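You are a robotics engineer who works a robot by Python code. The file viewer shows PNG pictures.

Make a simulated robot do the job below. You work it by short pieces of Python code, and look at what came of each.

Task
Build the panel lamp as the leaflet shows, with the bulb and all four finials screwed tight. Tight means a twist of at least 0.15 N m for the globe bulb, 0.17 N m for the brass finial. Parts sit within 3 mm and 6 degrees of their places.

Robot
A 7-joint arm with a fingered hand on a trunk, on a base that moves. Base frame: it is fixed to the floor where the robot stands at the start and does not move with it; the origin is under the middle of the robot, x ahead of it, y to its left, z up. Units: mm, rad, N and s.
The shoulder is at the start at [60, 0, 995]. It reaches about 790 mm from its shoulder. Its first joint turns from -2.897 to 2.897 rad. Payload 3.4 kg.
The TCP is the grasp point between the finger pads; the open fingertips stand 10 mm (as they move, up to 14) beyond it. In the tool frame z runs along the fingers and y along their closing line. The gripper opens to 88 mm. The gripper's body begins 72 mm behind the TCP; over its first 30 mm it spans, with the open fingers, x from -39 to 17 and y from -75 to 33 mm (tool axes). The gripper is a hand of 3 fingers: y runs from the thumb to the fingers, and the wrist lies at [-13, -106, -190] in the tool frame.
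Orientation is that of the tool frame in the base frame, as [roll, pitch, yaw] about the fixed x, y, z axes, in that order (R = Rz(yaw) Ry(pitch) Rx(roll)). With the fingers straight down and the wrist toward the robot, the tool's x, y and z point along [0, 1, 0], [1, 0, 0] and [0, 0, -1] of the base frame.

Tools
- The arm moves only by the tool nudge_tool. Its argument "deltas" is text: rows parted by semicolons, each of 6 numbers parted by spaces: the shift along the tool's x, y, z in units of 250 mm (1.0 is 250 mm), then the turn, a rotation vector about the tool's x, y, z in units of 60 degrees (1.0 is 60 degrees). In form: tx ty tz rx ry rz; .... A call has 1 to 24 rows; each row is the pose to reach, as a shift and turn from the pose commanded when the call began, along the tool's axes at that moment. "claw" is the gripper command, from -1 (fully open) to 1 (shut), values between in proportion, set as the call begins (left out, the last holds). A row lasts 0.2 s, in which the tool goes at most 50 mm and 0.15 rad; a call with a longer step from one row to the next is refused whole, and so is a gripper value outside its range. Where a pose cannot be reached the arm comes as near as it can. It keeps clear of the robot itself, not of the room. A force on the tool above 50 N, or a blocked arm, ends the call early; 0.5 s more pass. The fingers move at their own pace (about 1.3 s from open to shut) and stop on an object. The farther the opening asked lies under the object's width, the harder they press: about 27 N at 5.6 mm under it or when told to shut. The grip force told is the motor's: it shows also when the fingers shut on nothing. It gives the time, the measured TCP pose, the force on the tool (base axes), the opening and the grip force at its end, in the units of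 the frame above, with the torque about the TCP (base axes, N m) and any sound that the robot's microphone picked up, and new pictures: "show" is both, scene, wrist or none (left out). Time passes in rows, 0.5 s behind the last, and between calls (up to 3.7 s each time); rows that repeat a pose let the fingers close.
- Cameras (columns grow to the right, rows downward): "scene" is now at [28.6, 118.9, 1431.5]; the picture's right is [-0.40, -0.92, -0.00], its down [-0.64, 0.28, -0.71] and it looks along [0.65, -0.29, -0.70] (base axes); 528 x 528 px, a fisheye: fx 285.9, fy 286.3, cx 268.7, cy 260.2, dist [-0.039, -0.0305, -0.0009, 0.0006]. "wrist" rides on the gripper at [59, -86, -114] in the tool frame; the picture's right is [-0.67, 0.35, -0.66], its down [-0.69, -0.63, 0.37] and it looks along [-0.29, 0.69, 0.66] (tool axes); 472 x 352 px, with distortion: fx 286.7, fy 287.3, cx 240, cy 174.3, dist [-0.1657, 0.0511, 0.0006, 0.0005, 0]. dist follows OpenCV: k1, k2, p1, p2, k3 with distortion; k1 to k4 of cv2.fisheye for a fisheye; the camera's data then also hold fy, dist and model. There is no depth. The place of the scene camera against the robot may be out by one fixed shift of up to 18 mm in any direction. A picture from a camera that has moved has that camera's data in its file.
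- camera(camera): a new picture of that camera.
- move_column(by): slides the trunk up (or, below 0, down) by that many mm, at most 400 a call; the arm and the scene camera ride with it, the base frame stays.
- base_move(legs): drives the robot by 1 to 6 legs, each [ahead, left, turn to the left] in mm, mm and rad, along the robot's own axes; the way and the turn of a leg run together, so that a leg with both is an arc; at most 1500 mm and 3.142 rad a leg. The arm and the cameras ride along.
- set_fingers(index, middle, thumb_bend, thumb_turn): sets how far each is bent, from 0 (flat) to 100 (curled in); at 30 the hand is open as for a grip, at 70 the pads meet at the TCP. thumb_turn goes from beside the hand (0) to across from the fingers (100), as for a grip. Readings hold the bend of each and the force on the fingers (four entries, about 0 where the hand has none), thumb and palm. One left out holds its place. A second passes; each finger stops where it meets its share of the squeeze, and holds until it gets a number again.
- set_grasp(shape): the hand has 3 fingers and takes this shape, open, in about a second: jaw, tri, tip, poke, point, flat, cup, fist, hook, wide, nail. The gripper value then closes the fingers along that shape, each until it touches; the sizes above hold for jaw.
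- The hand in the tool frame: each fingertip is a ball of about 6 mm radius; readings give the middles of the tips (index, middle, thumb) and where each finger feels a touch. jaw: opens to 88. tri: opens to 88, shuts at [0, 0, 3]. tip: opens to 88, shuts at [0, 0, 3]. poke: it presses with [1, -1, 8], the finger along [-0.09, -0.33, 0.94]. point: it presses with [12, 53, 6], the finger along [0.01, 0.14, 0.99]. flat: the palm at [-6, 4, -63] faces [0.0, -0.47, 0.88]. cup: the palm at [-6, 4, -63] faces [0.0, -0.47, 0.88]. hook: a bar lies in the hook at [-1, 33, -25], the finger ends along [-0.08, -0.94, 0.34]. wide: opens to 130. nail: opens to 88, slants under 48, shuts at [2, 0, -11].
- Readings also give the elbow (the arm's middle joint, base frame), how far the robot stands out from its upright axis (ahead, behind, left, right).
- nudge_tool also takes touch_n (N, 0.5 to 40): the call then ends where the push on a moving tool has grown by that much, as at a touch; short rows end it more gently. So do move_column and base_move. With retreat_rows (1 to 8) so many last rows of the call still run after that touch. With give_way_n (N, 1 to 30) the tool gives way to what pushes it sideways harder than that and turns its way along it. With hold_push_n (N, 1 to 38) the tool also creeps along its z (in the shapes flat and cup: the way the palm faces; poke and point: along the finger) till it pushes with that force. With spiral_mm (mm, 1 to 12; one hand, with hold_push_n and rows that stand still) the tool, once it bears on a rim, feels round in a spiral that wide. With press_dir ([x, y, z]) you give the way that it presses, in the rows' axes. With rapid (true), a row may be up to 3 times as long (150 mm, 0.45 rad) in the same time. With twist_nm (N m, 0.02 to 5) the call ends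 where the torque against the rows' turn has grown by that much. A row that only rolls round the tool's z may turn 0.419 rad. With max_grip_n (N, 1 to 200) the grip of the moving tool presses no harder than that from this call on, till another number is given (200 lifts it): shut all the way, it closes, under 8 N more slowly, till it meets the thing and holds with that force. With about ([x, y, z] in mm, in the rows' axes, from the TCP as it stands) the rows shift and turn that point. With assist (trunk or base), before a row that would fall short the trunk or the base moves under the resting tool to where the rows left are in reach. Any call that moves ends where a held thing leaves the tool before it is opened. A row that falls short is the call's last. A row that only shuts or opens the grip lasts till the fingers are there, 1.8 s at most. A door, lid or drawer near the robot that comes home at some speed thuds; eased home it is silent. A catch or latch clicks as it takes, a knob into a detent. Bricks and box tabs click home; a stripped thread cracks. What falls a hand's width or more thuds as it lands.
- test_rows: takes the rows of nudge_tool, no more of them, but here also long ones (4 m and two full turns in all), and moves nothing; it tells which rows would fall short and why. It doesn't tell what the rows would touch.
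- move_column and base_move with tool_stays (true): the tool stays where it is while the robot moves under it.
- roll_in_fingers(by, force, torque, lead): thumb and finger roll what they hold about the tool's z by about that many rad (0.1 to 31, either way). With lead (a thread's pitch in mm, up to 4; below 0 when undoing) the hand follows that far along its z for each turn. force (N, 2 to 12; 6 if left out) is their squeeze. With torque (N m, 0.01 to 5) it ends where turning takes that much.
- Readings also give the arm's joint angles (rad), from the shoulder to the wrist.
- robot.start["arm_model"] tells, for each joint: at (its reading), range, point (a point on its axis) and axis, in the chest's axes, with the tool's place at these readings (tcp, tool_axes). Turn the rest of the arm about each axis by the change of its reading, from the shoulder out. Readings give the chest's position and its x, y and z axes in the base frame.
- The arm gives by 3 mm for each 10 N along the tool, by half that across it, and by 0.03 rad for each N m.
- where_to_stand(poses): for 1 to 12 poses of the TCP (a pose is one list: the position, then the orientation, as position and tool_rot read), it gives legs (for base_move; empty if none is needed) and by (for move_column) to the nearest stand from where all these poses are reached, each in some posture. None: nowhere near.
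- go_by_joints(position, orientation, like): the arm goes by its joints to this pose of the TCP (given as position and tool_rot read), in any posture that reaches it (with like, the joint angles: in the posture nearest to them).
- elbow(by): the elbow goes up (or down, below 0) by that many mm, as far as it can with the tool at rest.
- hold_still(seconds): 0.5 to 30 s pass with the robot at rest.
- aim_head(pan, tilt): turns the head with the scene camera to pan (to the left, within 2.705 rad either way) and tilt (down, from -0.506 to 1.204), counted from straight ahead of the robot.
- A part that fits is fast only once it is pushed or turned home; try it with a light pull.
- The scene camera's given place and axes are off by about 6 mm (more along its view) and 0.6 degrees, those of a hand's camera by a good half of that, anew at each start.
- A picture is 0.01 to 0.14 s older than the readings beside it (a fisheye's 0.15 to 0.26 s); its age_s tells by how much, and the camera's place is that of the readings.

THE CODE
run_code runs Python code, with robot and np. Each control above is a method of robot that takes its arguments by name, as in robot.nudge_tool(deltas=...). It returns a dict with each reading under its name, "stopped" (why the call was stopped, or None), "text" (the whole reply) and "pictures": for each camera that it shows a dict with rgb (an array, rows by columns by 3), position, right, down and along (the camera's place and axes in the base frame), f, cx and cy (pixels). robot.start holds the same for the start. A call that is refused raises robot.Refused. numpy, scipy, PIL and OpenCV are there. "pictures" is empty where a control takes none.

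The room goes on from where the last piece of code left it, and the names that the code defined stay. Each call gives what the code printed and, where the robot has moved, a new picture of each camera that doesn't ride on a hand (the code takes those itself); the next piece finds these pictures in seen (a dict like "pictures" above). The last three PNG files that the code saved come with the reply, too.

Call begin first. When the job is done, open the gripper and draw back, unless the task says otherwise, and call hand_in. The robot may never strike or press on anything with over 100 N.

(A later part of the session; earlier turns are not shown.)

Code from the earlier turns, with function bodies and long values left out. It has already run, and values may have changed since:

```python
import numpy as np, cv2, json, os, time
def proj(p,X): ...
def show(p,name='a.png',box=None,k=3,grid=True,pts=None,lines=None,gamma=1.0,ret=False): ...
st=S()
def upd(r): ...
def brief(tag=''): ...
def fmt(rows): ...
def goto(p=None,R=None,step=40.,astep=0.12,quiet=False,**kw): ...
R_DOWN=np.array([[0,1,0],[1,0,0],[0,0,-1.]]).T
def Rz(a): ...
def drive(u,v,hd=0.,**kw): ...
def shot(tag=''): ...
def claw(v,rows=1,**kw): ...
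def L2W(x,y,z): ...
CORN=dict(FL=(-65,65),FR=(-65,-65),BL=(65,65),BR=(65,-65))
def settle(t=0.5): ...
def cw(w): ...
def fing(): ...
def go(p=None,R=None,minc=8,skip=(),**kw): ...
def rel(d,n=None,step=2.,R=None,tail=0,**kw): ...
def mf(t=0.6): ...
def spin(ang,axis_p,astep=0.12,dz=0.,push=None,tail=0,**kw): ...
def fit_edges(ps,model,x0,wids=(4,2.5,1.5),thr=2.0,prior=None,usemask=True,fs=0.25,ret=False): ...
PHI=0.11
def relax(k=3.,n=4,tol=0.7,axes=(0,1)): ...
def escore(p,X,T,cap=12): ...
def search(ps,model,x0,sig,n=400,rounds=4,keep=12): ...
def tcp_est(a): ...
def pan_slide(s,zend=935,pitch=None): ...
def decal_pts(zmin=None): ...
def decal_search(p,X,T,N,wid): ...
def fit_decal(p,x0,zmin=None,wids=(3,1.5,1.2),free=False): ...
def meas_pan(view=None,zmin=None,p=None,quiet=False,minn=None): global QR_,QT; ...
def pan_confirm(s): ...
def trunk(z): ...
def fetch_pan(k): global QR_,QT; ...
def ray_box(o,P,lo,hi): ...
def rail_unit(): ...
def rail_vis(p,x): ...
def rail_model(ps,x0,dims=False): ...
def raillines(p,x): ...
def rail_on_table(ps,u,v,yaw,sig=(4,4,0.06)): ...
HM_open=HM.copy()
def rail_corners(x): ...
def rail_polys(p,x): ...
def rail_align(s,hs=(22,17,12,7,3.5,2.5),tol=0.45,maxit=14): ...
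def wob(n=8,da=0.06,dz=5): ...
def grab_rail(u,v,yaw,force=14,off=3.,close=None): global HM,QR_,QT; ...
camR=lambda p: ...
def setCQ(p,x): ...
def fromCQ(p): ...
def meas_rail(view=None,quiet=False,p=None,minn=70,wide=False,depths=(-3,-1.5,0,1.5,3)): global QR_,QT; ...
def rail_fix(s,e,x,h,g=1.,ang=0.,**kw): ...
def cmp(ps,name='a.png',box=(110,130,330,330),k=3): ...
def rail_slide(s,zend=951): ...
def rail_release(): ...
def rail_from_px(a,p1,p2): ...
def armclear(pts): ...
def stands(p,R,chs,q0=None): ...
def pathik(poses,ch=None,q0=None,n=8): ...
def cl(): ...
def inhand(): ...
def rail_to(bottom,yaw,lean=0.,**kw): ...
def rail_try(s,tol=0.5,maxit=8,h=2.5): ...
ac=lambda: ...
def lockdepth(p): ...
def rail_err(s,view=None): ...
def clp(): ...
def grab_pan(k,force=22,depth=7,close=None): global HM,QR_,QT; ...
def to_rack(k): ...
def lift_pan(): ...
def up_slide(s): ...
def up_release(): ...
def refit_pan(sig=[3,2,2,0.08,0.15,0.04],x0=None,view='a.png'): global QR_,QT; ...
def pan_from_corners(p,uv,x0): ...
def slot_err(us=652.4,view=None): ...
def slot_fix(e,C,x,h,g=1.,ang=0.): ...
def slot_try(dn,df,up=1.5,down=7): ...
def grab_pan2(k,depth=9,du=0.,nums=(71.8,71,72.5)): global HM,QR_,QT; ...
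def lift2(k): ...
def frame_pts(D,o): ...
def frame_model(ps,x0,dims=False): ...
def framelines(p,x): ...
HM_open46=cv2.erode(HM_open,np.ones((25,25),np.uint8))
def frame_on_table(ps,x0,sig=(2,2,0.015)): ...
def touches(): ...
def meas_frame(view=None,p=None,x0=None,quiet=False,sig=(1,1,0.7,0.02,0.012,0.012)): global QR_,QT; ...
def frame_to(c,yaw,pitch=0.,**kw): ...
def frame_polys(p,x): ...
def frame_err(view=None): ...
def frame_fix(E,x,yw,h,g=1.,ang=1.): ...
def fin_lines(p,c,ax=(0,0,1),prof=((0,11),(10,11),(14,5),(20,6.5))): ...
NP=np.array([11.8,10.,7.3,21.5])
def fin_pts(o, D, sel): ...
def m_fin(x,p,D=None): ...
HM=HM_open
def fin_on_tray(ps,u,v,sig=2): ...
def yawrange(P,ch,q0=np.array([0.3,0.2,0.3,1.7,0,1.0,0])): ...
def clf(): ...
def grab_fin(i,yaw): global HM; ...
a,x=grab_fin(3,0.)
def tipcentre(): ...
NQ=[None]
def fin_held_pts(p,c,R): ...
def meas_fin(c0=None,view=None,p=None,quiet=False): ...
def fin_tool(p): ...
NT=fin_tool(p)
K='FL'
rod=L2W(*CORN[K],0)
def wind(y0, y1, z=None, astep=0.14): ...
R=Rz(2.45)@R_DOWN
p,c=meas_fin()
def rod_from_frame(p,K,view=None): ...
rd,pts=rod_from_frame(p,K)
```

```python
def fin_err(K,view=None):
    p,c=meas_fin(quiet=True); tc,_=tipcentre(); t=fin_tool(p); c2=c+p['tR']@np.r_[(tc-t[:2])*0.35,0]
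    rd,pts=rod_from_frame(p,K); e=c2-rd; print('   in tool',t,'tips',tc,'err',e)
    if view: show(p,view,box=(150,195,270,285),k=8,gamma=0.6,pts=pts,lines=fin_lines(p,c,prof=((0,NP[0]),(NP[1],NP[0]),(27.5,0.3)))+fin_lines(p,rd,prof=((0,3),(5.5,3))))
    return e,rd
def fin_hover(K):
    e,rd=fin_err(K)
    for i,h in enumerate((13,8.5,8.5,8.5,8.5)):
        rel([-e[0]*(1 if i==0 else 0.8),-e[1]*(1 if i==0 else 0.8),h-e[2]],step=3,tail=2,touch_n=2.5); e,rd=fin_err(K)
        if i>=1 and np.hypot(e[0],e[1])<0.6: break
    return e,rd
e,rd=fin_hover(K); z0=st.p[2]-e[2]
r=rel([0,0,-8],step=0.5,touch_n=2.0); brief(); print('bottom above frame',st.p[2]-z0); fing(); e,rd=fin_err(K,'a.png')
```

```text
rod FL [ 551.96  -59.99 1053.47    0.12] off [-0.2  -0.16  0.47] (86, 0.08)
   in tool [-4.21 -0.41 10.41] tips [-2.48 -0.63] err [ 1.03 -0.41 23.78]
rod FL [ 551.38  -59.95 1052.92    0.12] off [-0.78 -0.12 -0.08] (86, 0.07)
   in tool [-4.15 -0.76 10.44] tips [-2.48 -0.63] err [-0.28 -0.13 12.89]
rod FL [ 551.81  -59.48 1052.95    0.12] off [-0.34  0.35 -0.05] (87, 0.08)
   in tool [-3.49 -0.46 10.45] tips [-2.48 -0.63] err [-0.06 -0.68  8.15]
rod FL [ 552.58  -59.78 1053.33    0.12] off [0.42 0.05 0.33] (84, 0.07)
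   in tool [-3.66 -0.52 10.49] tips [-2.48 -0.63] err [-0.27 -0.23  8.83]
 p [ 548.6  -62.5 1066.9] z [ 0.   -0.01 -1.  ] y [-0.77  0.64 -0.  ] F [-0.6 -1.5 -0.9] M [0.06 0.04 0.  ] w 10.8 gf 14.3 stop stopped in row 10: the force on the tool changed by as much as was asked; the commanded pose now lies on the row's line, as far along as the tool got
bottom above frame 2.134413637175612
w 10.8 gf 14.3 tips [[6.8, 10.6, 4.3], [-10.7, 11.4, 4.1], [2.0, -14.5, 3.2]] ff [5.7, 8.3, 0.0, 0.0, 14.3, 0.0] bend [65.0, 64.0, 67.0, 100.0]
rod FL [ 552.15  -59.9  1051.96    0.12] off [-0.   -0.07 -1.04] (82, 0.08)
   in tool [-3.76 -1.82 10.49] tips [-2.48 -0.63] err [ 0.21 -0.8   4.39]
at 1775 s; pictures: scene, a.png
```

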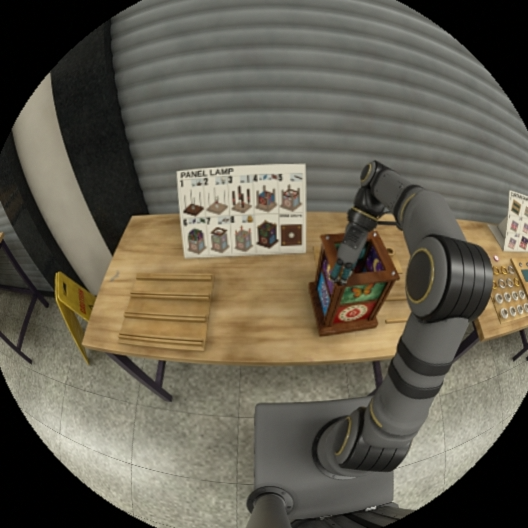

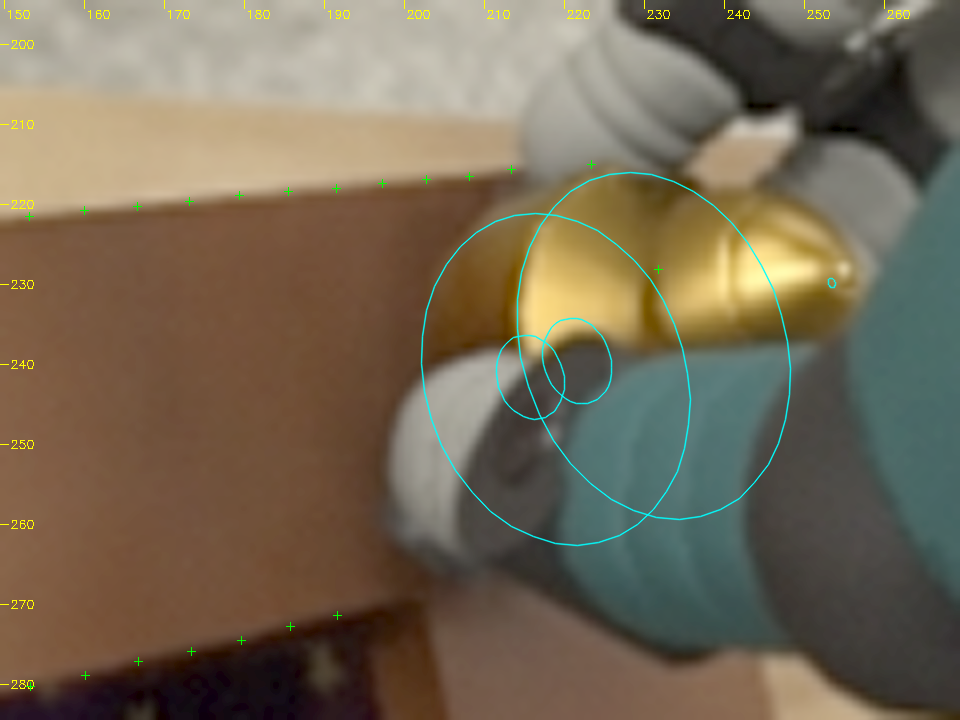

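```python
def push(n=2.5,rows=5):
    return upd(robot.nudge_tool(deltas=fmt([np.zeros(6)]*rows),hold_push_n=n,press_dir=list(map(float,st.R.T@np.array([0,0,-1.])))))
relax(k=3,tol=0.8); r=push(2.5,6); brief(); print(r['text'][-400:])
relax(k=3,tol=0.8); e,rd=fin_err(K,'a.png'); fing()
```

```text
relaxed [-0.28  0.58 -2.14] [ 548.47  -62.65 1067.  ]
 p [ 548.2  -62.8 1066.4] z [ 0. -0. -1.] y [-0.77  0.64 -0.  ] F [1.5 2.  1.6] M [0.06 0.04 0.  ] w 10.6 gf 14.4 stop None
0.255, 1.754, -2.546]
elbow: [274.1, -216.2, 1332.0]
joints allow a turn about the tool's z of: [5.934, -1.047]
trunk travel left (down, up): [-584.0, 6.0]
robot x, y, heading: [104.6, -109.4, -0.387]
stands out: [551.0, 269.0, 273.0, 272.0]
chest position: [105.0, -109.2, 1110.4]
chest axes: [[0.9257, -0.3782, 0.0002], [0.3782, 0.9257, -0.0006], [0.0001, 0.0006, 1.0]]
head pan, tilt: [0.0, 0.852]
relaxed [ 0.47 -0.91  3.01] [ 549.4   -62.27 1067.6 ]
rod FL [ 552.51  -60.04 1052.74    0.12] off [ 0.35 -0.21 -0.26] (83, 0.08)
   in tool [-4.27 -0.15 10.39] tips [-3.35 -1.11] err [-0.43  0.03  3.62]
w 10.6 gf 14.3 tips [[5.9, 10.4, 4.6], [-11.2, 11.4, 4.0], [2.2, -14.8, 3.5]] ff [5.9, 8.6, 0.1, 0.0, 14.5, 0.0] bend [65.0, 64.0, 67.0, 100.0]
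at 1785 s; pictures: scene, a.png
```

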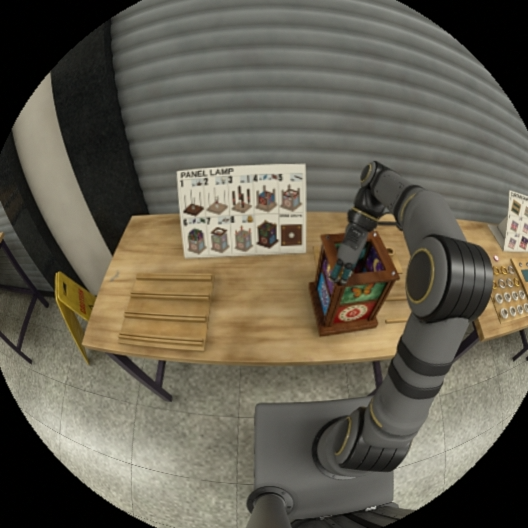

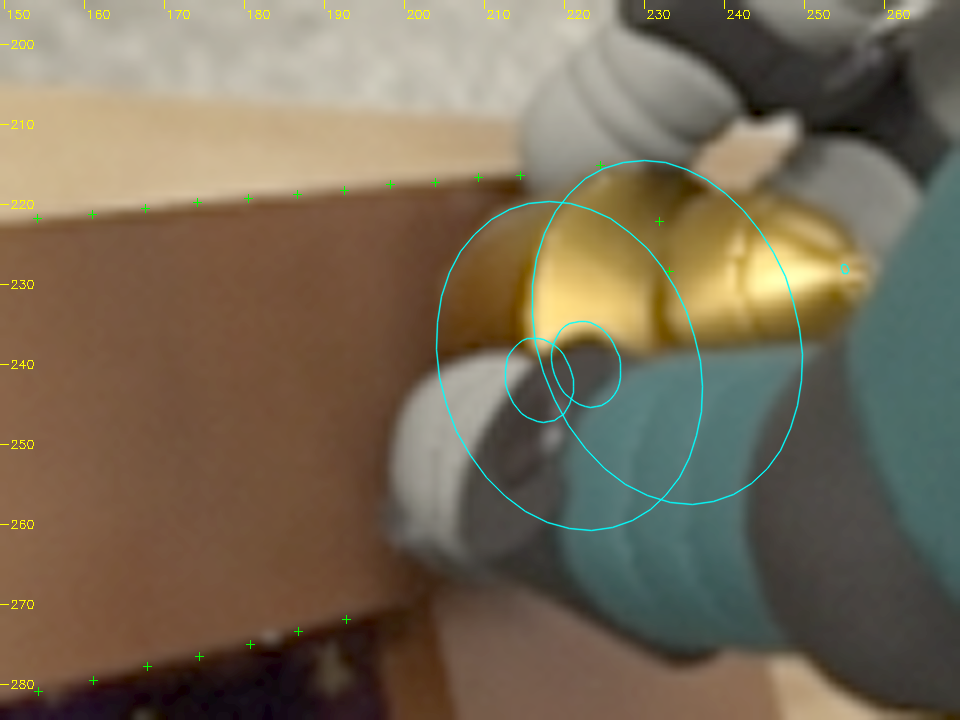

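```python
def yaw_now(ref):
    y=np.arctan2(st.R[1,1],st.R[0,1]); return ref+(y-ref+np.pi)%(2*np.pi)-np.pi
YW=[2.45]
def stroke(yend=-2.4,chunk=1.0,pushn=2.5,twist=0.15,astep=0.1,nt=None,verbose=True):
    nt=NT if nt is None else nt
    while YW[0]-yend>0.05:
        ang=-min(chunk,YW[0]-yend); ax=st.p+st.R@[nt[0],nt[1],0]
        r=spin(ang,ax,astep=astep,push=pushn,twist_nm=twist); YW[0]=yaw_now(YW[0]+ang/2)
        Mz=(st.M+np.cross(st.p-np.r_[ax[:2],st.p[2]],st.F))[2]
        if verbose: print('yaw %.2f z %.1f F'%(YW[0],st.p[2]),st.F,'Mz %.3f'%Mz,'axis',(st.p+st.R@[nt[0],nt[1],0])[:2],'gf',r['gripper_force'],(r.get('stopped') or '')[:90],r.get('sound',''))
        if r.get('stopped'): return r
        if np.hypot(*st.F[:2])>1.8: relax(k=3,tol=1.0,n=2)
    return None
NT=np.array([-3.7,-0.6,10.4])
r=stroke(); print(st.q); fing(); e,rd=fin_err(K,'a.png')
```

```text
yaw 1.45 z 1067.4 F [1.95 0.27 0.  ] Mz -4.109 axis [552.48 -59.19] gf 14.6  
relaxed [-0.21  1.11  2.72] [ 549.1   -58.17 1067.3 ]
yaw 0.45 z 1066.2 F [2.46 1.89 2.8 ] Mz -11.020 axis [551.59 -59.97] gf 14.6  
relaxed [1.42 1.17 2.7 ] [ 550.54  -56.16 1066.1 ]
yaw -0.55 z 1065.7 F [ 1.42 -0.28  2.2 ] Mz -6.121 axis [553.19 -59.04] gf 14.6  
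yaw -1.55 z 1066.6 F [ 3.28 -2.43  1.7 ] Mz -1.884 axis [551.71 -59.55] gf 15.0  
relaxed [-0.13 -0.64  1.19] [ 555.72  -60.29 1066.6 ]
yaw -2.40 z 1065.5 F [-1.93 -3.18  3.9 ] Mz -17.176 axis [553.13 -60.3 ] gf 15.2  
relaxed [ 1.82 -3.26  2.83] [ 555.54  -63.5  1064.7 ]
[ 2.05 -1.07  1.56  1.56  0.46  1.8   1.85]
w 10.0 gf 15.3 tips [[5.9, 9.4, 4.2], [-11.3, 12.9, 4.8], [0.2, -14.3, 2.1]] ff [5.7, 9.0, 0.0, 0.1, 15.2, 0.1] bend [66.0, 62.0, 67.0, 100.0]
rod FL [ 551.14  -59.06 1052.53    0.12] off [-1.02  0.77 -0.47] (138, 0.13)
   in tool [-6.41  0.68 10.49] tips [-5.07 -0.5 ] err [-0.22 -0.13  1.88]
at 1808 s; pictures: scene, a.png
```

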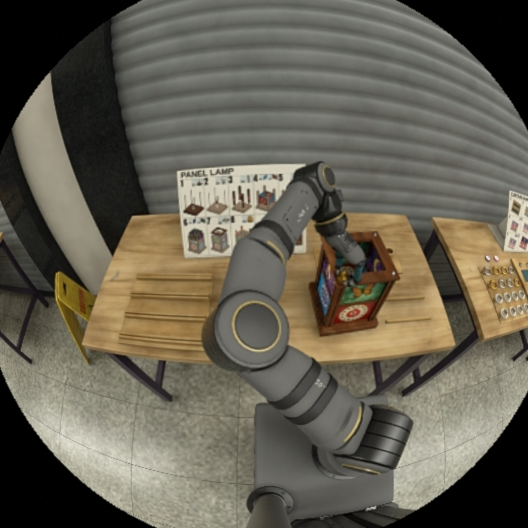

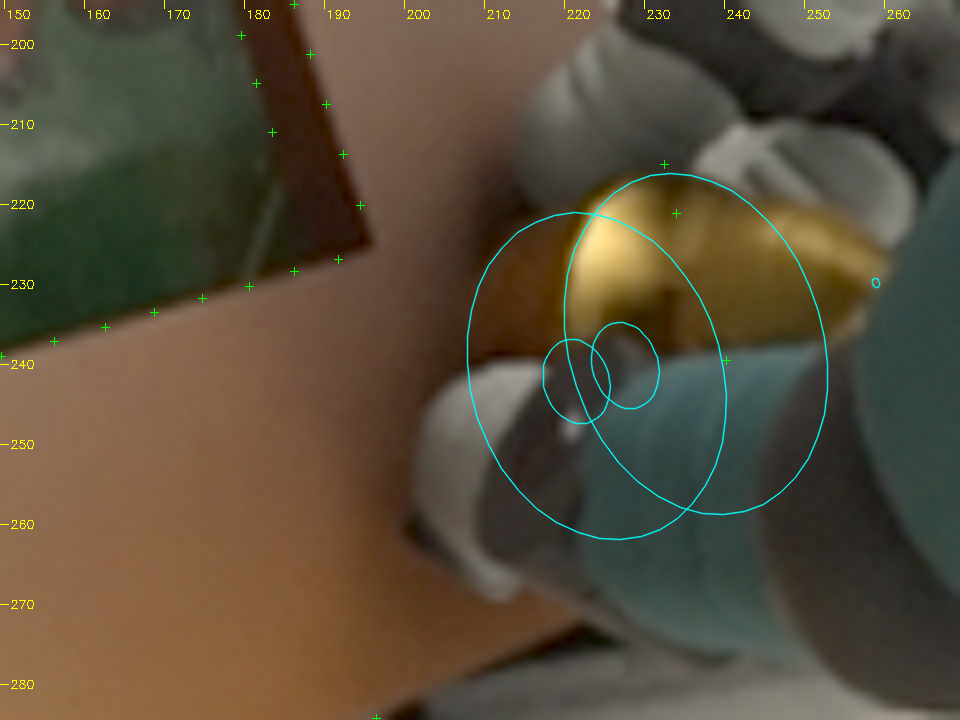

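```python
relax(k=4,tol=0.9,n=4,axes=(0,1,2)); z1=st.p[2]
r=rel([0,0,3],step=0.4,touch_n=2.0); brief(); print('mean',mf(),'rise',st.p[2]-z1); e,rd=fin_err(K); fing()
```

```text
relaxed [-0.08  0.25 -0.94] [ 555.69  -63.33 1064.8 ]
 p [ 555.8  -63.3 1065.1] z [-0.    0.01 -1.  ] y [-0.74 -0.68 -0.  ] F [ 0.  -0.1 -2.6] M [-0.02  0.02  0.01] w 9.6 gf 15.1 stop stopped in row 6: the force on the tool changed by as much as was asked; the commanded pose now lies on the row's line, as far along as the tool got
mean [-0.03 -0.3  -1.89] rise 0.2999999999999545
rod FL [ 551.13  -59.02 1052.45    0.12] off [-1.03  0.81 -0.55] (140, 0.13)
   in tool [-6.13  0.48 10.48] tips [-5.07 -0.5 ] err [0.23 0.04 2.36]
w 9.6 gf 15.5 tips [[5.9, 9.4, 4.2], [-11.3, 12.9, 4.8], [0.2, -14.3, 2.1]] ff [6.4, 9.2, 0.0, 0.1, 14.6, 0.0] bend [66.0, 62.0, 67.0, 100.0]
at 1815 s; pictures: scene
```

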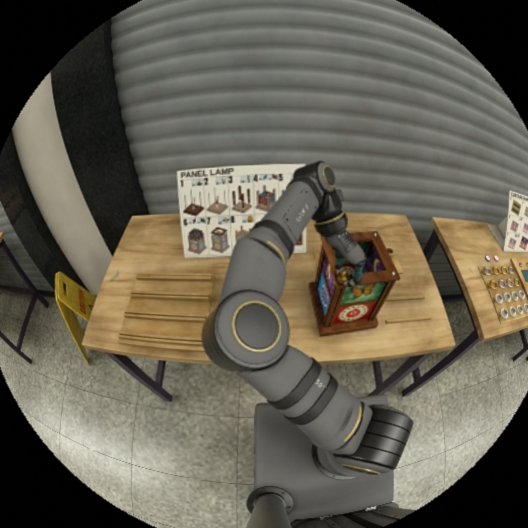

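```python
def Mz_axis(nt=None,F=None,M=None):
    nt=NT if nt is None else nt; F=st.F if F is None else F; M=st.M if M is None else M
    return (M+np.cross(-(st.R@[nt[0],nt[1],0])/1000,F))[2]
def stroke(yend=-1.7,chunk=1.0,pushn=2.0,twist=0.12,astep=0.1,verbose=True):
    while YW[0]-yend>0.05:
        ang=-min(chunk,YW[0]-yend); ax=st.p+st.R@[NT[0],NT[1],0]
        r=spin(ang,ax,astep=astep,push=pushn,twist_nm=twist); YW[0]=yaw_now(YW[0]+ang/2)
        if verbose: print('yaw %.2f z %.1f F'%(YW[0],st.p[2]),st.F,'Mz %.3f'%Mz_axis(),'axis',(st.p+st.R@[NT[0],NT[1],0])[:2],'gf',r['gripper_force'],(r.get('stopped') or '')[:110],r.get('sound',''))
        if r.get('stopped'): return r
        if np.hypot(*st.F[:2])>1.8: relax(k=4,tol=1.0,n=2)
    return None
def regrip(K,ynew,zbot,force=14,h=11.8):
    """open, wind back round the finial, centre on it by the frame fit, close"""
    global NT,HM
    claw(cw(42),rows=4); rel([0,0,4],n=2); rod=L2W(*CORN[K],0); HM=HM_open46; nt=np.array([-1.8,-0.3,0])
    n=int(np.ceil(abs(ynew-YW[0])/1.2)); y0=YW[0]; z=st.p[2]
    for i in range(1,n+1):
        R=Rz(y0+(ynew-y0)*i/n)@R_DOWN; r=goto(rod+[0,0,z]-R@nt,R,astep=0.14,quiet=True,touch_n=4)
        if r.get('stopped'): brief(); raise RuntimeError('touched while winding')
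    YW[0]=yaw_now(ynew)
    for i in range(3):
        a=shot('rod'); rd,_=rod_from_frame(a,K); d=rd+[0,0,zbot+h]-st.R@nt-tcp_est(a)
        if np.abs(d).max()<0.7: break
        rel(d,n=2,tail=2)
    claw(1,rows=6,max_grip_n=force); HM=HM_open; fing(); touches(); relax(k=4,tol=0.9,n=3)
    a=shot('rod'); rd,_=rod_from_frame(a,K); t=a['tR'].T@(rd-tcp_est(a)); NT=np.r_[0.6*t[:2]+0.4*tipcentre()[0],0]; print('axis in tool',t,tipcentre(),'q',st.q); return a
rel([0,0,-0.5],n=1); a=regrip(K,2.3,2.0)
r=stroke(); fing(); show(shot(),'a.png',box=(150,170,300,300),k=7,gamma=0.6)
```

```text
rod FL [ 552.29  -59.95 1053.16    0.12] off [ 0.13 -0.12  0.16] (69, 0.08)
rod FL [ 552.47  -59.52 1052.88    0.12] off [ 0.32  0.31 -0.12] (68, 0.06)
w 15.6 gf 9.6 tips [[6.6, 11.8, 2.3], [-9.9, 13.0, 2.4], [0.1, -16.1, 3.5]] ff [4.5, 3.6, 0.0, 0.0, 9.2, 0.0] bend [64.0, 64.0, 62.0, 100.0]
['touch: [[4.7, 9.0, 2.6], [-8.1, 10.1, 2.4], [-0.4, -11.6, 1.8]]']
relaxed [ 0.1  -0.87 -0.33] [ 551.    -59.87 1066.  ]
rod FL [ 552.46  -59.46 1052.71    0.12] off [ 0.3   0.37 -0.29] (84, 0.09)
axis in tool [-1.2  -0.33 13.27] (array([-2.63, -1.06]), np.float64(15.828209624946856)) q [ 0.2   0.41  0.03  1.53  0.38  1.72 -2.5 ]
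yaw 1.30 z 1065.6 F [1.39 0.04 3.3 ] Mz 0.038 axis [550.93 -59.66] gf 14.4  
yaw 0.31 z 1065.4 F [ 1.06 -0.21  2.1 ] Mz 0.028 axis [551.69 -59.38] gf 10.5  
yaw -0.70 z 1064.9 F [2.5 0.5 2.8] Mz -0.002 axis [551.64 -60.  ] gf 14.5  
relaxed [0.67 0.99 1.67] [ 553.43  -58.42 1064.7 ]
yaw -1.70 z 1065.2 F [ 2.9 -2.8  1.3] Mz 0.038 axis [551.79 -59.51] gf 14.2  
relaxed [ 1.39 -2.23  1.33] [ 553.85  -60.74 1065.4 ]
w 16.3 gf 9.3 tips [[4.6, 12.2, 3.0], [-8.9, 13.6, 1.9], [-0.2, -15.2, 2.2]] ff [5.5, 6.5, 0.1, 0.0, 10.1, 0.0] bend [65.0, 64.0, 62.0, 100.0]
at 1850 s; pictures: scene, a.png
```

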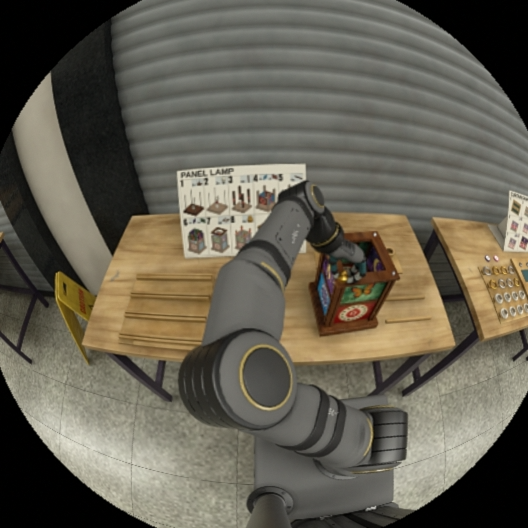

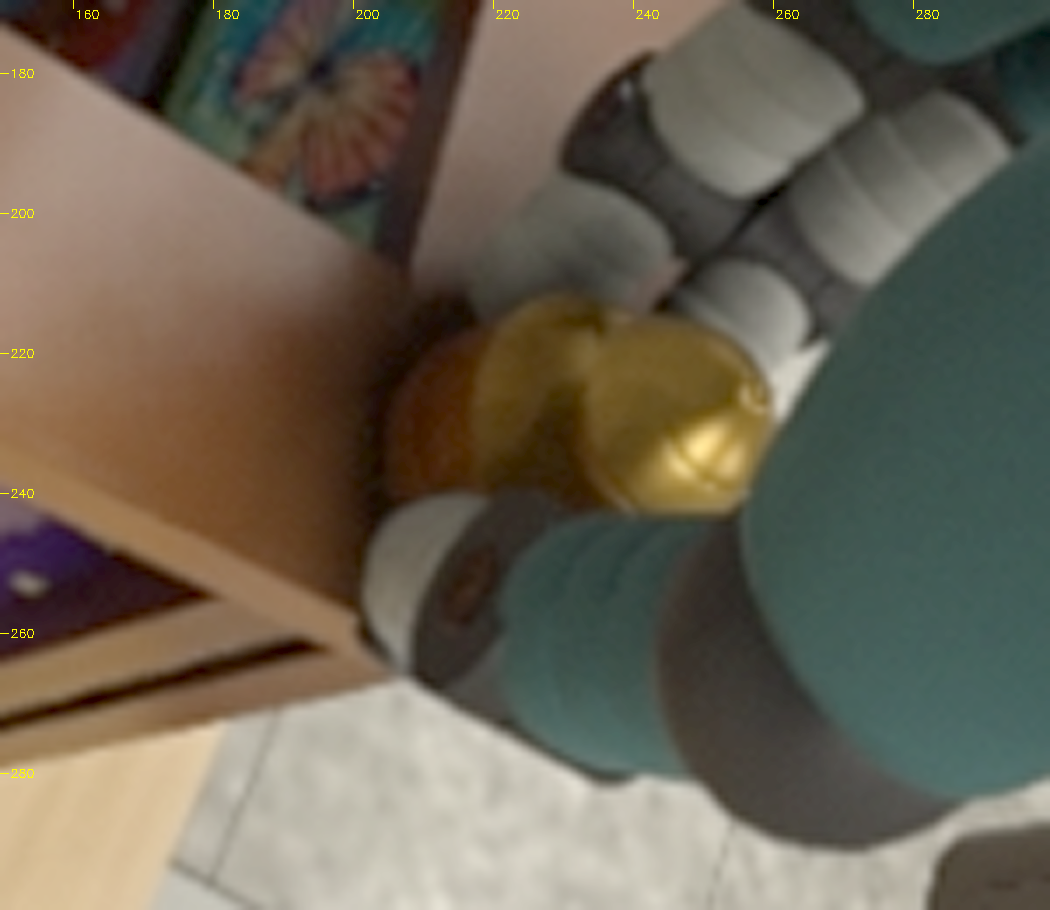

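```python
def fin_gap(a,rd):
    best=None
    c0=rd+[0,0,1.5]; X,T=fin_held_pts(a,c0,np.eye(3))
    g=[(escore(a,X+rd+[0,0,z],T),z) for z in np.arange(-1.5,5.1,0.25)]; z0=max(g)[1]
    y,info=fit_edges([a],lambda y,p:(X+rd+[0,0,y[0]],T),[z0],wids=(1.3,1.1),usemask=False,thr=1.0); return round(float(y[0]),2),info
def regrip(K,ynew,zbot,force=14,h=10.6):
    global NT,HM
    claw(cw(42),rows=4); rel([0,0,4],n=2); rod=L2W(*CORN[K],0); HM=HM_open46; nt=np.array([-1.8,-0.3,0])
    n=max(1,int(np.ceil(abs(ynew-YW[0])/1.2))); y0=YW[0]; z=st.p[2]
    for i in range(1,n+1):
        R=Rz(y0+(ynew-y0)*i/n)@R_DOWN; r=goto(rod+[0,0,z]-R@nt,R,astep=0.14,quiet=True,touch_n=4)
        if r.get('stopped'): brief(); raise RuntimeError('touched while winding')
    YW[0]=yaw_now(ynew)
    for i in range(3):
        a=shot('rod'); rd,_=rod_from_frame(a,K); print('   gap',fin_gap(a,rd)); d=rd+[0,0,zbot+h]-st.R@nt-tcp_est(a)
        if np.abs(d).max()<0.7: break
        rel(d,n=2,tail=2)
    claw(1,rows=6,max_grip_n=force); HM=HM_open; fing(); touches(); relax(k=4,tol=0.9,n=3)
    a=shot('rod'); rd,_=rod_from_frame(a,K); t=a['tR'].T@(rd-tcp_est(a)); NT=np.r_[0.6*t[:2]+0.4*tipcentre()[0],0]; print('axis in tool',t,tipcentre(),'q',st.q); return a
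for zb in (1.3,0.7):
    a=regrip(K,2.3,zb,force=16); r=stroke(); fing()
    if r: break
show(shot(),'a.png',box=(150,170,300,300),k=7,gamma=0.6)
```

```text
goto err 3.2 0.007 p [ 552.1  -61.2 1067.9] z [-0.   -0.01 -1.  ] y [ 0.77 -0.64  0.  ] F [ 0.7 -0.3 -0.5] M [-0.02 -0.02 -0.01] w 41.5 gf 0.0 stop None
rod FL [ 551.96  -59.56 1053.57    0.12] off [-0.2   0.27  0.57] (67, 0.07)
   gap (2.66, (47, 0.17))
rod FL [ 552.04  -58.93 1053.15    0.12] off [-0.11  0.9   0.15] (66, 0.08)
   gap (2.51, (50, 0.21))
w 17.4 gf 11.3 tips [[5.3, 12.3, 2.8], [-8.8, 13.5, 3.1], [1.7, -16.1, 2.0]] ff [5.2, 4.5, 0.0, 0.0, 10.4, 0.0] bend [64.0, 63.0, 62.0, 100.0]
['touch: [[4.0, 9.4, 3.5], [-8.3, 10.3, 2.7], [0.6, -11.1, 1.9]]']
relaxed [ 0.69 -1.07  0.14] [ 550.49  -60.73 1064.6 ]
rod FL [ 552.09  -58.86 1053.1     0.12] off [-0.07  0.97  0.1 ] (81, 0.09)
axis in tool [-2.02  0.67 11.92] (array([-3.62, -1.  ]), np.float64(16.013956290552763)) q [ 0.11  0.41 -0.07  1.53  0.41  1.73 -2.52]
yaw 1.30 z 1065.3 F [-0.97 -1.05  1.1 ] Mz 0.003 axis [552.13 -59.97] gf 11.2  
yaw 0.30 z 1062.8 F [-0.88 -1.01  0.9 ] Mz 0.043 axis [552.66 -58.48] gf 11.5  
yaw -0.70 z 1063.3 F [ 0.44 -2.09  0.3 ] Mz 0.016 axis [551.91 -59.09] gf 16.5  
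relaxed [ 1.03 -0.69  0.86] [ 553.71  -57.01 1063.4 ]
yaw -1.70 z 1063.2 F [-0.16 -0.39  1.8 ] Mz 0.049 axis [551.34 -59.17] gf 11.8  
w 15.4 gf 11.8 tips [[4.7, 12.8, 2.9], [-10.1, 14.4, 2.6], [0.6, -13.8, 3.6]] ff [5.9, 5.8, 0.1, 0.0, 9.5, 0.1] bend [65.0, 63.0, 63.0, 100.0]
rod FL [ 552.12  -59.82 1053.23    0.12] off [-0.03  0.01  0.23] (69, 0.07)
   gap (2.06, (48, 0.28))
rod FL [ 552.62  -58.96 1053.21    0.12] off [0.46 0.87 0.21] (67, 0.08)
   gap (2.0, (46, 0.29))
w 14.1 gf 16.0 tips [[5.6, 12.2, 3.6], [-9.6, 13.1, 2.8], [1.0, -15.0, 2.2]] ff [11.2, 5.1, 0.0, 0.0, 15.1, 0.1] bend [64.0, 64.0, 62.0, 100.0]
['touch: [[3.7, 8.8, 4.0], [-8.5, 9.5, 3.0], [0.3, -10.8, 1.9]]']
relaxed [-1.3  -0.84 -0.12] [ 549.2   -61.27 1063.9 ]
rod FL [ 551.38  -59.37 1052.86    0.12] off [-0.78  0.46 -0.14] (78, 0.08)
axis in tool [-2.33  0.23 11.  ] (array([-2.77, -0.37]), np.float64(15.101989072582445)) q [ 0.04  0.41 -0.17  1.54  0.44  1.74 -2.56]
yaw 1.30 z 1063.1 F [0.24 1.51 1.  ] Mz 0.036 axis [551.64 -58.36] gf 16.0  
yaw 0.30 z 1064.2 F [2.35 3.47 2.6 ] Mz 0.042 axis [552.02 -58.79] gf 15.7  
relaxed [1.11 0.81 2.21] [ 551.45  -56.   1064.1 ]
yaw -0.70 z 1062.5 F [ 3.08 -0.13  2.9 ] Mz 0.084 axis [552.54 -59.49] gf 15.9  
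relaxed [-0.65 -2.31  2.75] [ 554.31  -57.41 1062.3 ]
yaw -1.70 z 1062.7 F [ 1.36 -4.31  1.7 ] Mz 0.020 axis [554.38 -59.59] gf 16.0  
relaxed [ 1.55 -1.26  1.09] [ 557.    -61.27 1062.4 ]
w 13.2 gf 15.7 tips [[3.8, 10.7, 3.5], [-10.4, 13.3, 3.0], [0.3, -13.1, 2.7]] ff [13.4, 8.2, 0.1, 0.0, 14.2, 0.0] bend [65.0, 64.0, 63.0, 100.0]
at 1921 s; pictures: scene, a.png
```

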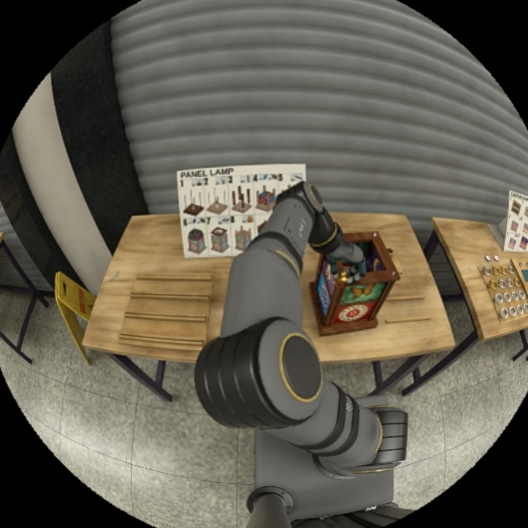

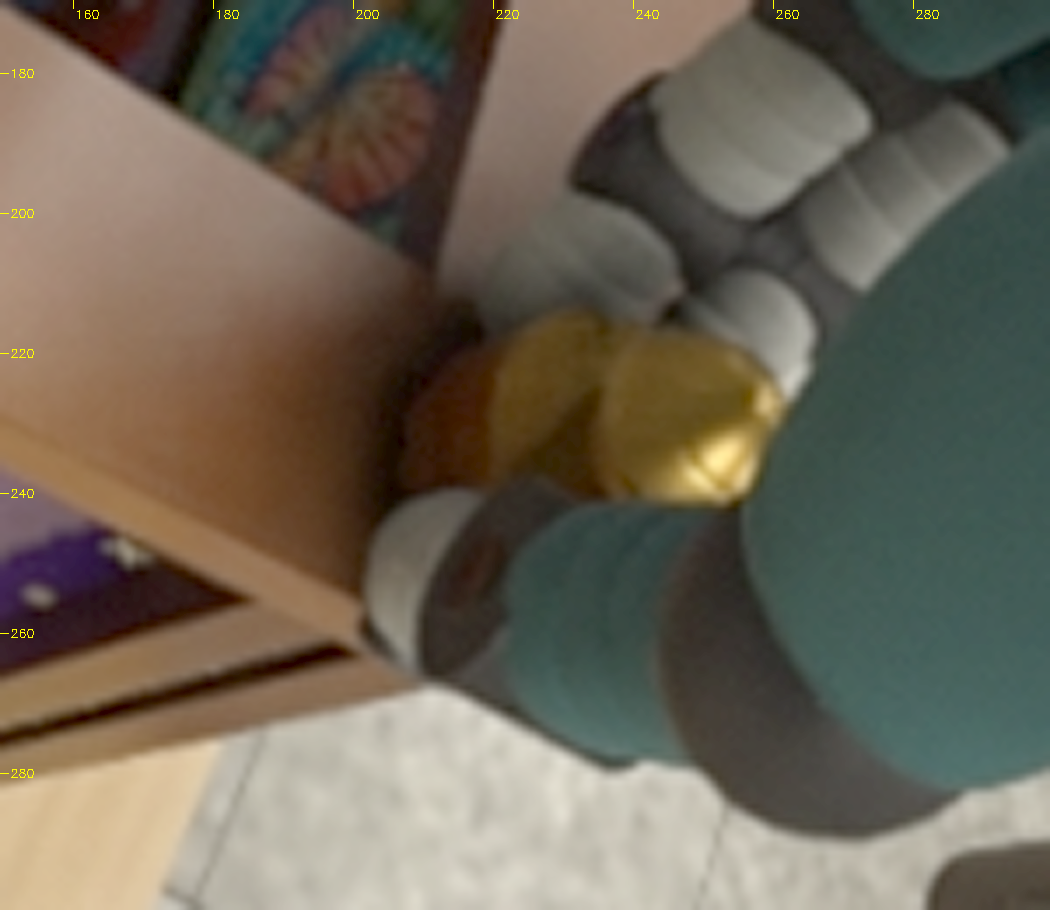

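```python
def wind_open(K,ynew,nt=np.array([-1.8,-0.3,0])):
    global HM
    claw(cw(42),rows=4); rel([0,0,4],n=2); rod=L2W(*CORN[K],0); HM=HM_open46
    n=max(1,int(np.ceil(abs(ynew-YW[0])/1.2))); y0=YW[0]; z=st.p[2]
    for i in range(1,n+1):
        R=Rz(y0+(ynew-y0)*i/n)@R_DOWN; r=goto(rod+[0,0,z]-R@nt,R,astep=0.14,quiet=True,touch_n=4)
        if r.get('stopped'): brief(); raise RuntimeError('touched while winding')
    YW[0]=yaw_now(ynew)
def centre_on(K,zt,nt):
    for i in range(4):
        a=shot('rod'); rd,_=rod_from_frame(a,K); g=fin_gap(a,rd); print('   gap',g); d=rd+[0,0,zt]-st.R@nt-tcp_est(a)
        if np.abs(d).max()<0.7: break
        rel(d,n=2,tail=2)
    return a,rd,g
wind_open(K,0.9); rel([0,0,10],n=2); upd(robot.set_grasp(shape='tip')); claw(cw(36),rows=5); fing()
a,rd,g=centre_on(K,1.2+10.8,np.zeros(3)); show(a,'b.png',box=(150,150,320,320),k=5,gamma=0.6)
r=upd(robot.roll_in_fingers(by=6.28,force=8,torque=0.06,lead=1.0)); print(r['text'])
a=shot(); rd,_=rod_from_frame(a,K); print(fin_gap(a,rd)); show(a,'a.png',box=(150,150,320,320),k=5,gamma=0.6)
```

```text
w 36.0 gf 0.1 tips [[0.1, 24.5, 4.1], [-8.3, -3.2, -39.4], [0.4, -24.7, 2.1]] ff [0.0, 0.1, 0.0, 0.1, 0.1, 0.0] bend [53.0, 93.0, 53.0, 100.0]
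rod FL [ 552.24  -60.91 1052.89    0.11] off [ 0.09 -1.08 -0.11] (29, 0.15)
   gap (0.27, (21, 0.18))
rod FL [ 552.16  -60.23 1053.09    0.11] off [ 0.   -0.4   0.09] (29, 0.1)
   gap (0.2, (34, 0.23))
rod FL [ 553.15  -60.72 1053.03    0.11] off [ 1.   -0.89  0.03] (26, 0.19)
   gap (-0.1, (34, 0.16))
rod FL [ 552.85  -59.91 1053.08    0.11] off [ 0.69 -0.08  0.08] (28, 0.11)
   gap (0.23, (38, 0.25))
clock: 1960.8
position: [486.9, -266.6, 1065.2]
tool_rot: [-3.141, -0.006, 2.076]
force: [0.4, -0.1, 0.1]
mean force: [0.41, 0.67, 0.05]
moment: [0.01, -0.04, 0.03]
grip_width: 26.4
gripper_force: 0.0
shape: tip
bend: [59.0, 95.0, 59.0, 100.0]
finger forces: [0.0, 0.0, 0.0, 0.0, 0.1, 0.1]
fingertips: [[6.0, 18.3, 3.1], [-8.2, -2.1, -42.8], [-5.7, -19.6, 1.9]]
joint angles: [-0.023, -0.051, -0.321, 2.114, 0.737, 0.956, -1.595]
elbow: [178.5, -152.4, 1372.6]
trunk travel left (down, up): [-584.0, 6.0]
robot x, y, heading: [104.5, -109.5, -0.387]
stands out: [449.0, 269.0, 273.0, 272.0]
chest position: [105.4, -108.8, 1110.0]
chest axes: [[0.9257, -0.3782, 0.0005], [0.3782, 0.9257, -0.0004], [-0.0003, 0.0006, 1.0]]
head pan, tilt: [0.0, 0.852]
fingers rolled: 6.231
strokes: 9
rod FL [ 552.57  -60.14 1053.08    0.11] off [ 0.41 -0.31  0.08] (28, 0.09)
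(-0.65, (35, 0.28))
at 1961 s; pictures: scene, b.png, a.png
```

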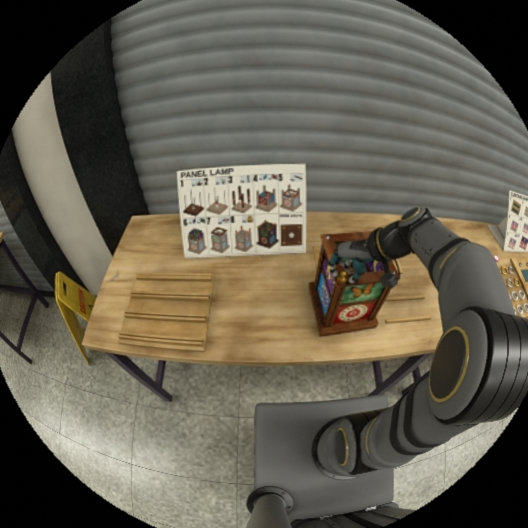

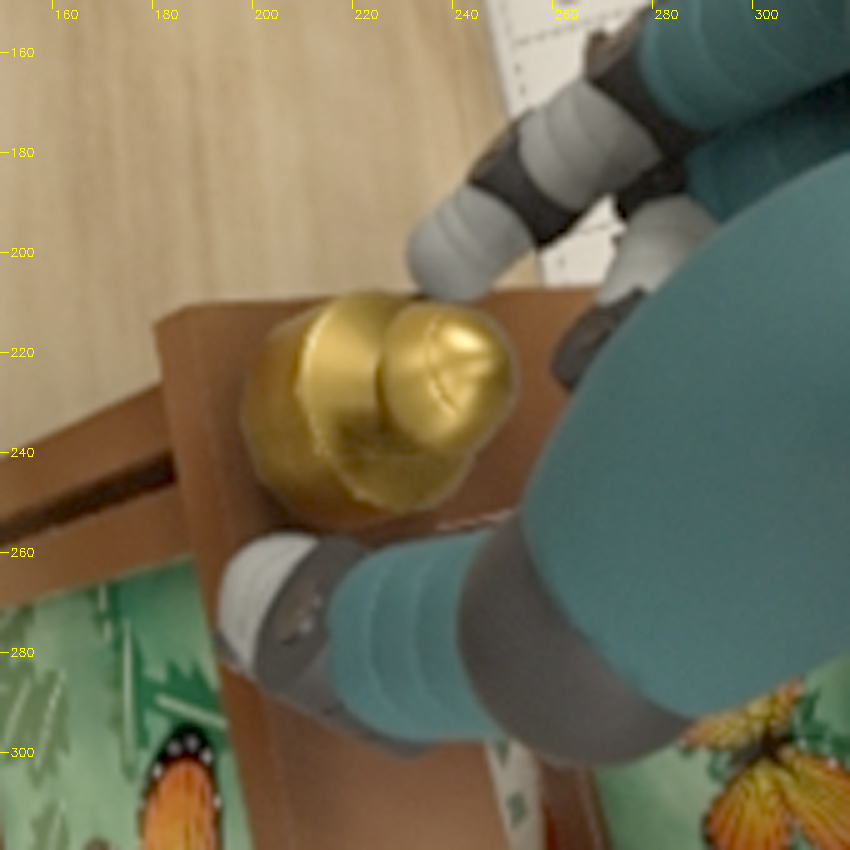

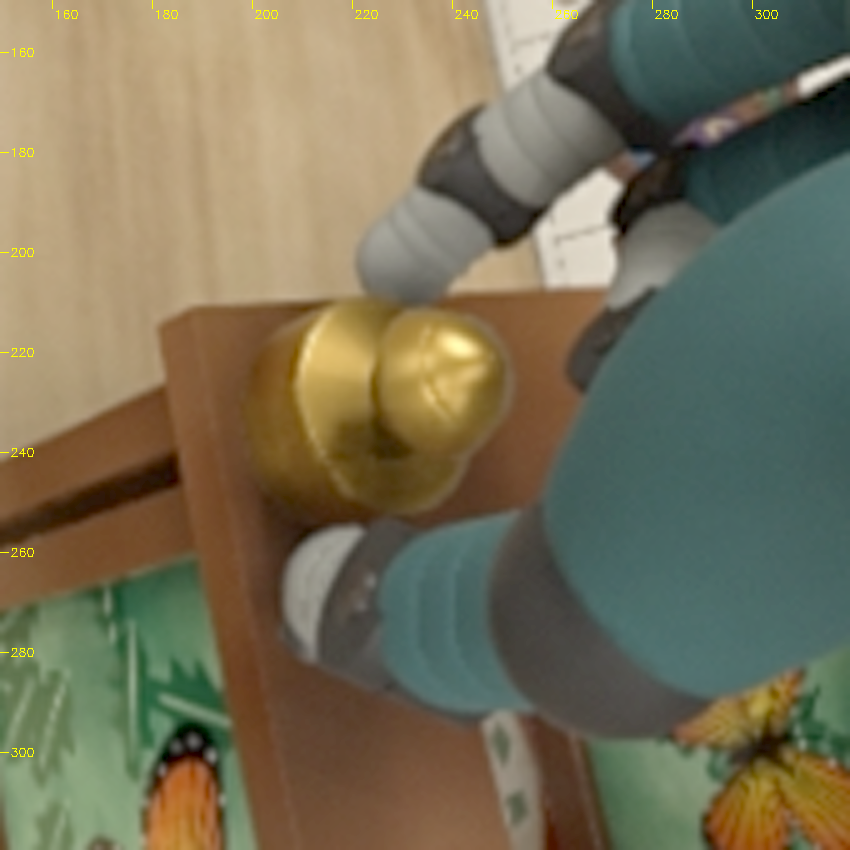

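```python
rel([0,0,-0.8],n=1,tail=1)
r=upd(robot.roll_in_fingers(by=12,force=8,torque=0.06,lead=1.0)); 
def rolltext(r): print(' | '.join(l for l in r['text'].split('\n') if not l.startswith(('tool_rot','joint','elbow','trunk','robot x','stands','chest','head','shape','clock','bend'))))
rolltext(r); a=shot(); rd,_=rod_from_frame(a,K); print(fin_gap(a,rd)); show(a,'a.png',box=(150,150,320,320),k=5,gamma=0.6)
```

```text
position: [487.8, -269.6, 1064.3] | force: [0.3, -0.5, -0.1] | mean force: [1.0, -0.27, 0.13] | moment: [0.02, -0.02, 0.01] | grip_width: 27.6 | gripper_force: 0.0 | finger forces: [0.0, 0.0, 0.1, 0.0, 0.0, 0.0] | fingertips: [[-0.1, 19.6, 4.5], [-6.8, -2.1, -44.3], [1.1, -20.0, 3.1]] | fingers rolled: 1.414 | strokes: 2 | stopped: the twist at the wrist rose to the torque asked for
rod FL [ 552.52  -59.79 1053.07    0.11] off [0.36 0.04 0.07] (22, 0.14)
(0.61, (24, 0.24))
at 1969 s; pictures: scene, a.png
```

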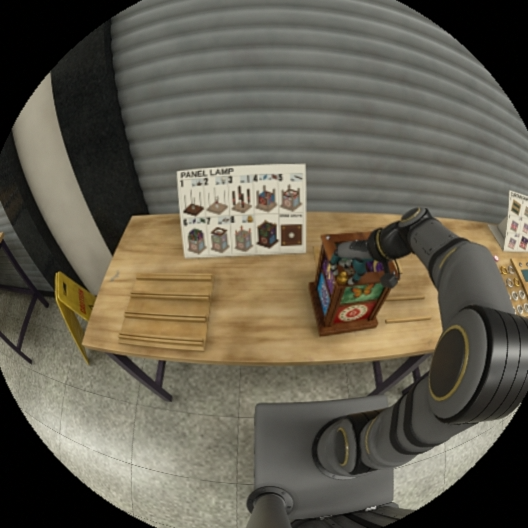

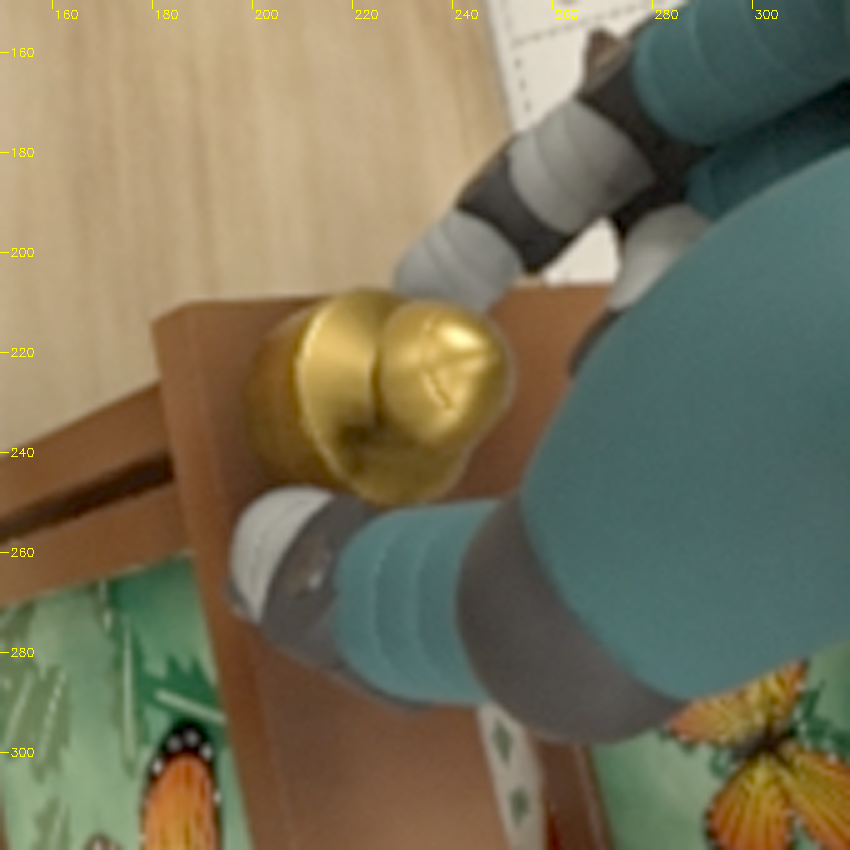

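```python
def mean_M(n=6):
    Ms=[];Fs=[]
    for i in range(n):
        upd(robot.hold_still(seconds=0.5)); Ms.append(st.M);Fs.append(st.F)
    return Mz_axis(F=np.mean(Fs,0),M=np.mean(Ms,0)),np.mean(Fs,0)
def jaw_on(K,force=30,h=10.4):
    global NT,HM
    rel([0,0,14],n=3); upd(robot.set_grasp(shape='jaw')); claw(cw(42),rows=5); HM=HM_open46; nt=np.array([-1.8,-0.3,0])
    a,rd,g=centre_on(K,h,nt); M0,F0=mean_M(4); print('zero',M0,F0)
    claw(1,rows=8,max_grip_n=force); HM=HM_open; fing(); touches(); relax(k=4,tol=0.9,n=3)
    a=shot('rod'); rd,_=rod_from_frame(a,K); t=a['tR'].T@(rd-tcp_est(a)); NT=np.r_[0.6*t[:2]+0.4*tipcentre()[0],0]; print('axis in tool',t,tipcentre()); return M0
def tighten(target=0.235,step=0.05,maxang=1.6):
    tot=0
    while tot<maxang:
        ax=st.p+st.R@[NT[0],NT[1],0]; r=spin(-step,ax,astep=0.025,tail=1); tot+=step; YW[0]-=step
        m=Mz_axis(); 
        if m>target-0.07: m=(m+3*mean_M(3)[0])/4
        print('%.2f Mz %.3f'%(tot,m),'F',st.F,'gf',st.r['gripper_force'],st.r['finger forces'],st.r.get('stopped'),st.r.get('sound',''))
        if m>target: break
        if np.hypot(*st.F[:2])>3: relax(k=5,tol=1.5,n=1)
    return m
M0=jaw_on(K); m=tighten(step=0.06,maxang=0.9); fing(); touches(); show(shot(),'a.png',box=(150,150,320,320),k=5,gamma=0.6)
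```

```text
rod FL [ 552.02  -59.85 1053.03    0.12] off [-0.14 -0.02  0.03] (27, 0.24)
   gap (3.51, (24, 0.3))
rod FL [ 552.69  -60.14 1053.07    0.11] off [ 0.53 -0.31  0.07] (27, 0.17)
   gap (-0.44, (27, 0.29))
rod FL [ 552.52  -60.81 1053.11    0.11] off [ 0.36 -0.98  0.11] (25, 0.1)
   gap (-0.38, (26, 0.33))
zero 0.00802330410479256 [ 0.25 -0.47  0.45]
w 10.7 gf 26.3 tips [[9.7, 3.9, 0.7], [-10.6, 11.6, 3.3], [3.2, -8.3, 0.7]] ff [10.8, 19.7, 0.0, 0.1, 17.6, 0.0] bend [71.0, 65.0, 65.0, 100.0]
['touch: [[5.5, 5.3, 7.2], [-8.4, 10.7, 6.1], [1.0, -7.8, 4.6]]']
relaxed [0.08 0.63 1.13] [ 550.42  -58.48 1063.9 ]
rod FL [ 552.46  -59.16 1053.1     0.12] off [0.3  0.67 0.1 ] (16, 0.2)
axis in tool [-1.72 -0.21 10.45] (array([0.05, 9.92]), np.float64(13.350149396904426))
0.06 Mz 0.018 F [ 1.59  1.64 -0.9 ] gf 20.2 [0.0, 0.7, 0.0, 0.0, 0.0, 0.1] None 
0.12 Mz 0.019 F [2.96 1.99 0.1 ] gf 27.1 [3.6, 2.9, 0.1, 0.0, 0.0, 0.0] None 
relaxed [3.58 2.14 0.16] [ 552.79  -56.09 1064.  ]
0.18 Mz 0.025 F [ 2.77 -0.15 -0.4 ] gf 27.2 [0.0, 2.8, 0.0, 0.0, 0.0, 0.0] None 
0.24 Mz 0.050 F [4.49 1.97 0.3 ] gf 27.2 [0.1, 4.0, 0.0, 0.0, 0.1, 0.0] None 
relaxed [3.96 1.44 0.15] [ 552.14  -55.06 1064.  ]
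0.30 Mz 0.038 F [2.75 1.47 0.6 ] gf 27.5 [0.0, 3.6, 0.0, 0.0, 0.0, 0.0] None 
relaxed [ 3.77  0.78 -0.3 ] [ 552.86  -56.28 1064.8 ]
0.36 Mz 0.050 F [ 2.89  0.87 -0.1 ] gf 26.8 [0.0, 3.5, 0.1, 0.0, 0.0, 0.0] None 
relaxed [ 3.79  0.59 -0.02] [ 553.64  -56.06 1064.2 ]
0.42 Mz 0.035 F [ 2.37  1.85 -0.4 ] gf 26.9 [0.1, 2.5, 0.1, 0.0, 0.0, 0.0] None 
relaxed [ 2.59  1.02 -0.33] [ 554.86  -55.88 1063.5 ]
0.48 Mz 0.026 F [2.43 1.44 0.6 ] gf 26.5 [0.0, 3.0, 0.0, 0.0, 0.1, 0.0] None 
0.54 Mz 0.060 F [ 3.08  0.41 -0.3 ] gf 26.8 [0.0, 2.9, 0.0, 0.1, 0.1, 0.0] None 
relaxed [ 3.38  0.24 -0.21] [ 555.26  -55.28 1063.6 ]
0.60 Mz -0.022 F [3.41 0.66 0.2 ] gf 26.9 [0.0, 2.8, 0.1, 0.1, 0.0, 0.1] None 
relaxed [2.73 0.37 0.75] [ 555.31  -54.61 1063.3 ]
0.66 Mz 0.058 F [ 2.54  0.41 -0.4 ] gf 27.2 [0.0, 2.9, 0.1, 0.0, 0.0, 0.0] None 
0.72 Mz 0.022 F [ 3.75  1.67 -0.2 ] gf 27.3 [0.0, 2.6, 0.1, 0.1, 0.1, 0.1] None 
relaxed [ 2.41  0.83 -0.06] [ 555.6   -54.27 1063.5 ]
0.78 Mz 0.022 F [2.63 1.74 0.4 ] gf 27.2 [0.1, 2.5, 0.0, 0.1, 0.0, 0.0] None 
relaxed [2.7  1.11 0.4 ] [ 556.27  -53.78 1062.8 ]
0.84 Mz 0.017 F [0.45 0.73 0.  ] gf 27.3 [0.0, 2.1, 0.1, 0.1, 0.0, 0.0] None 
0.90 Mz -0.032 F [2.85 2.27 0.  ] gf 27.2 [0.0, 2.8, 0.1, 0.1, 0.1, 0.0] None 
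relaxed [2.74 1.57 0.46] [ 557.63  -52.89 1063.5 ]
w 0.0 gf 27.5 tips [[4.6, -6.1, 0.1], [-7.5, -9.0, -1.3], [11.4, 16.3, -8.1]] ff [0.1, 1.8, 0.1, 0.1, 0.0, 0.0] bend [74.0, 75.0, 80.0, 97.0]
['touch: [-, [-12.1, -10.6, 1.0], -]']
at 2013 s; pictures: scene, a.png
```

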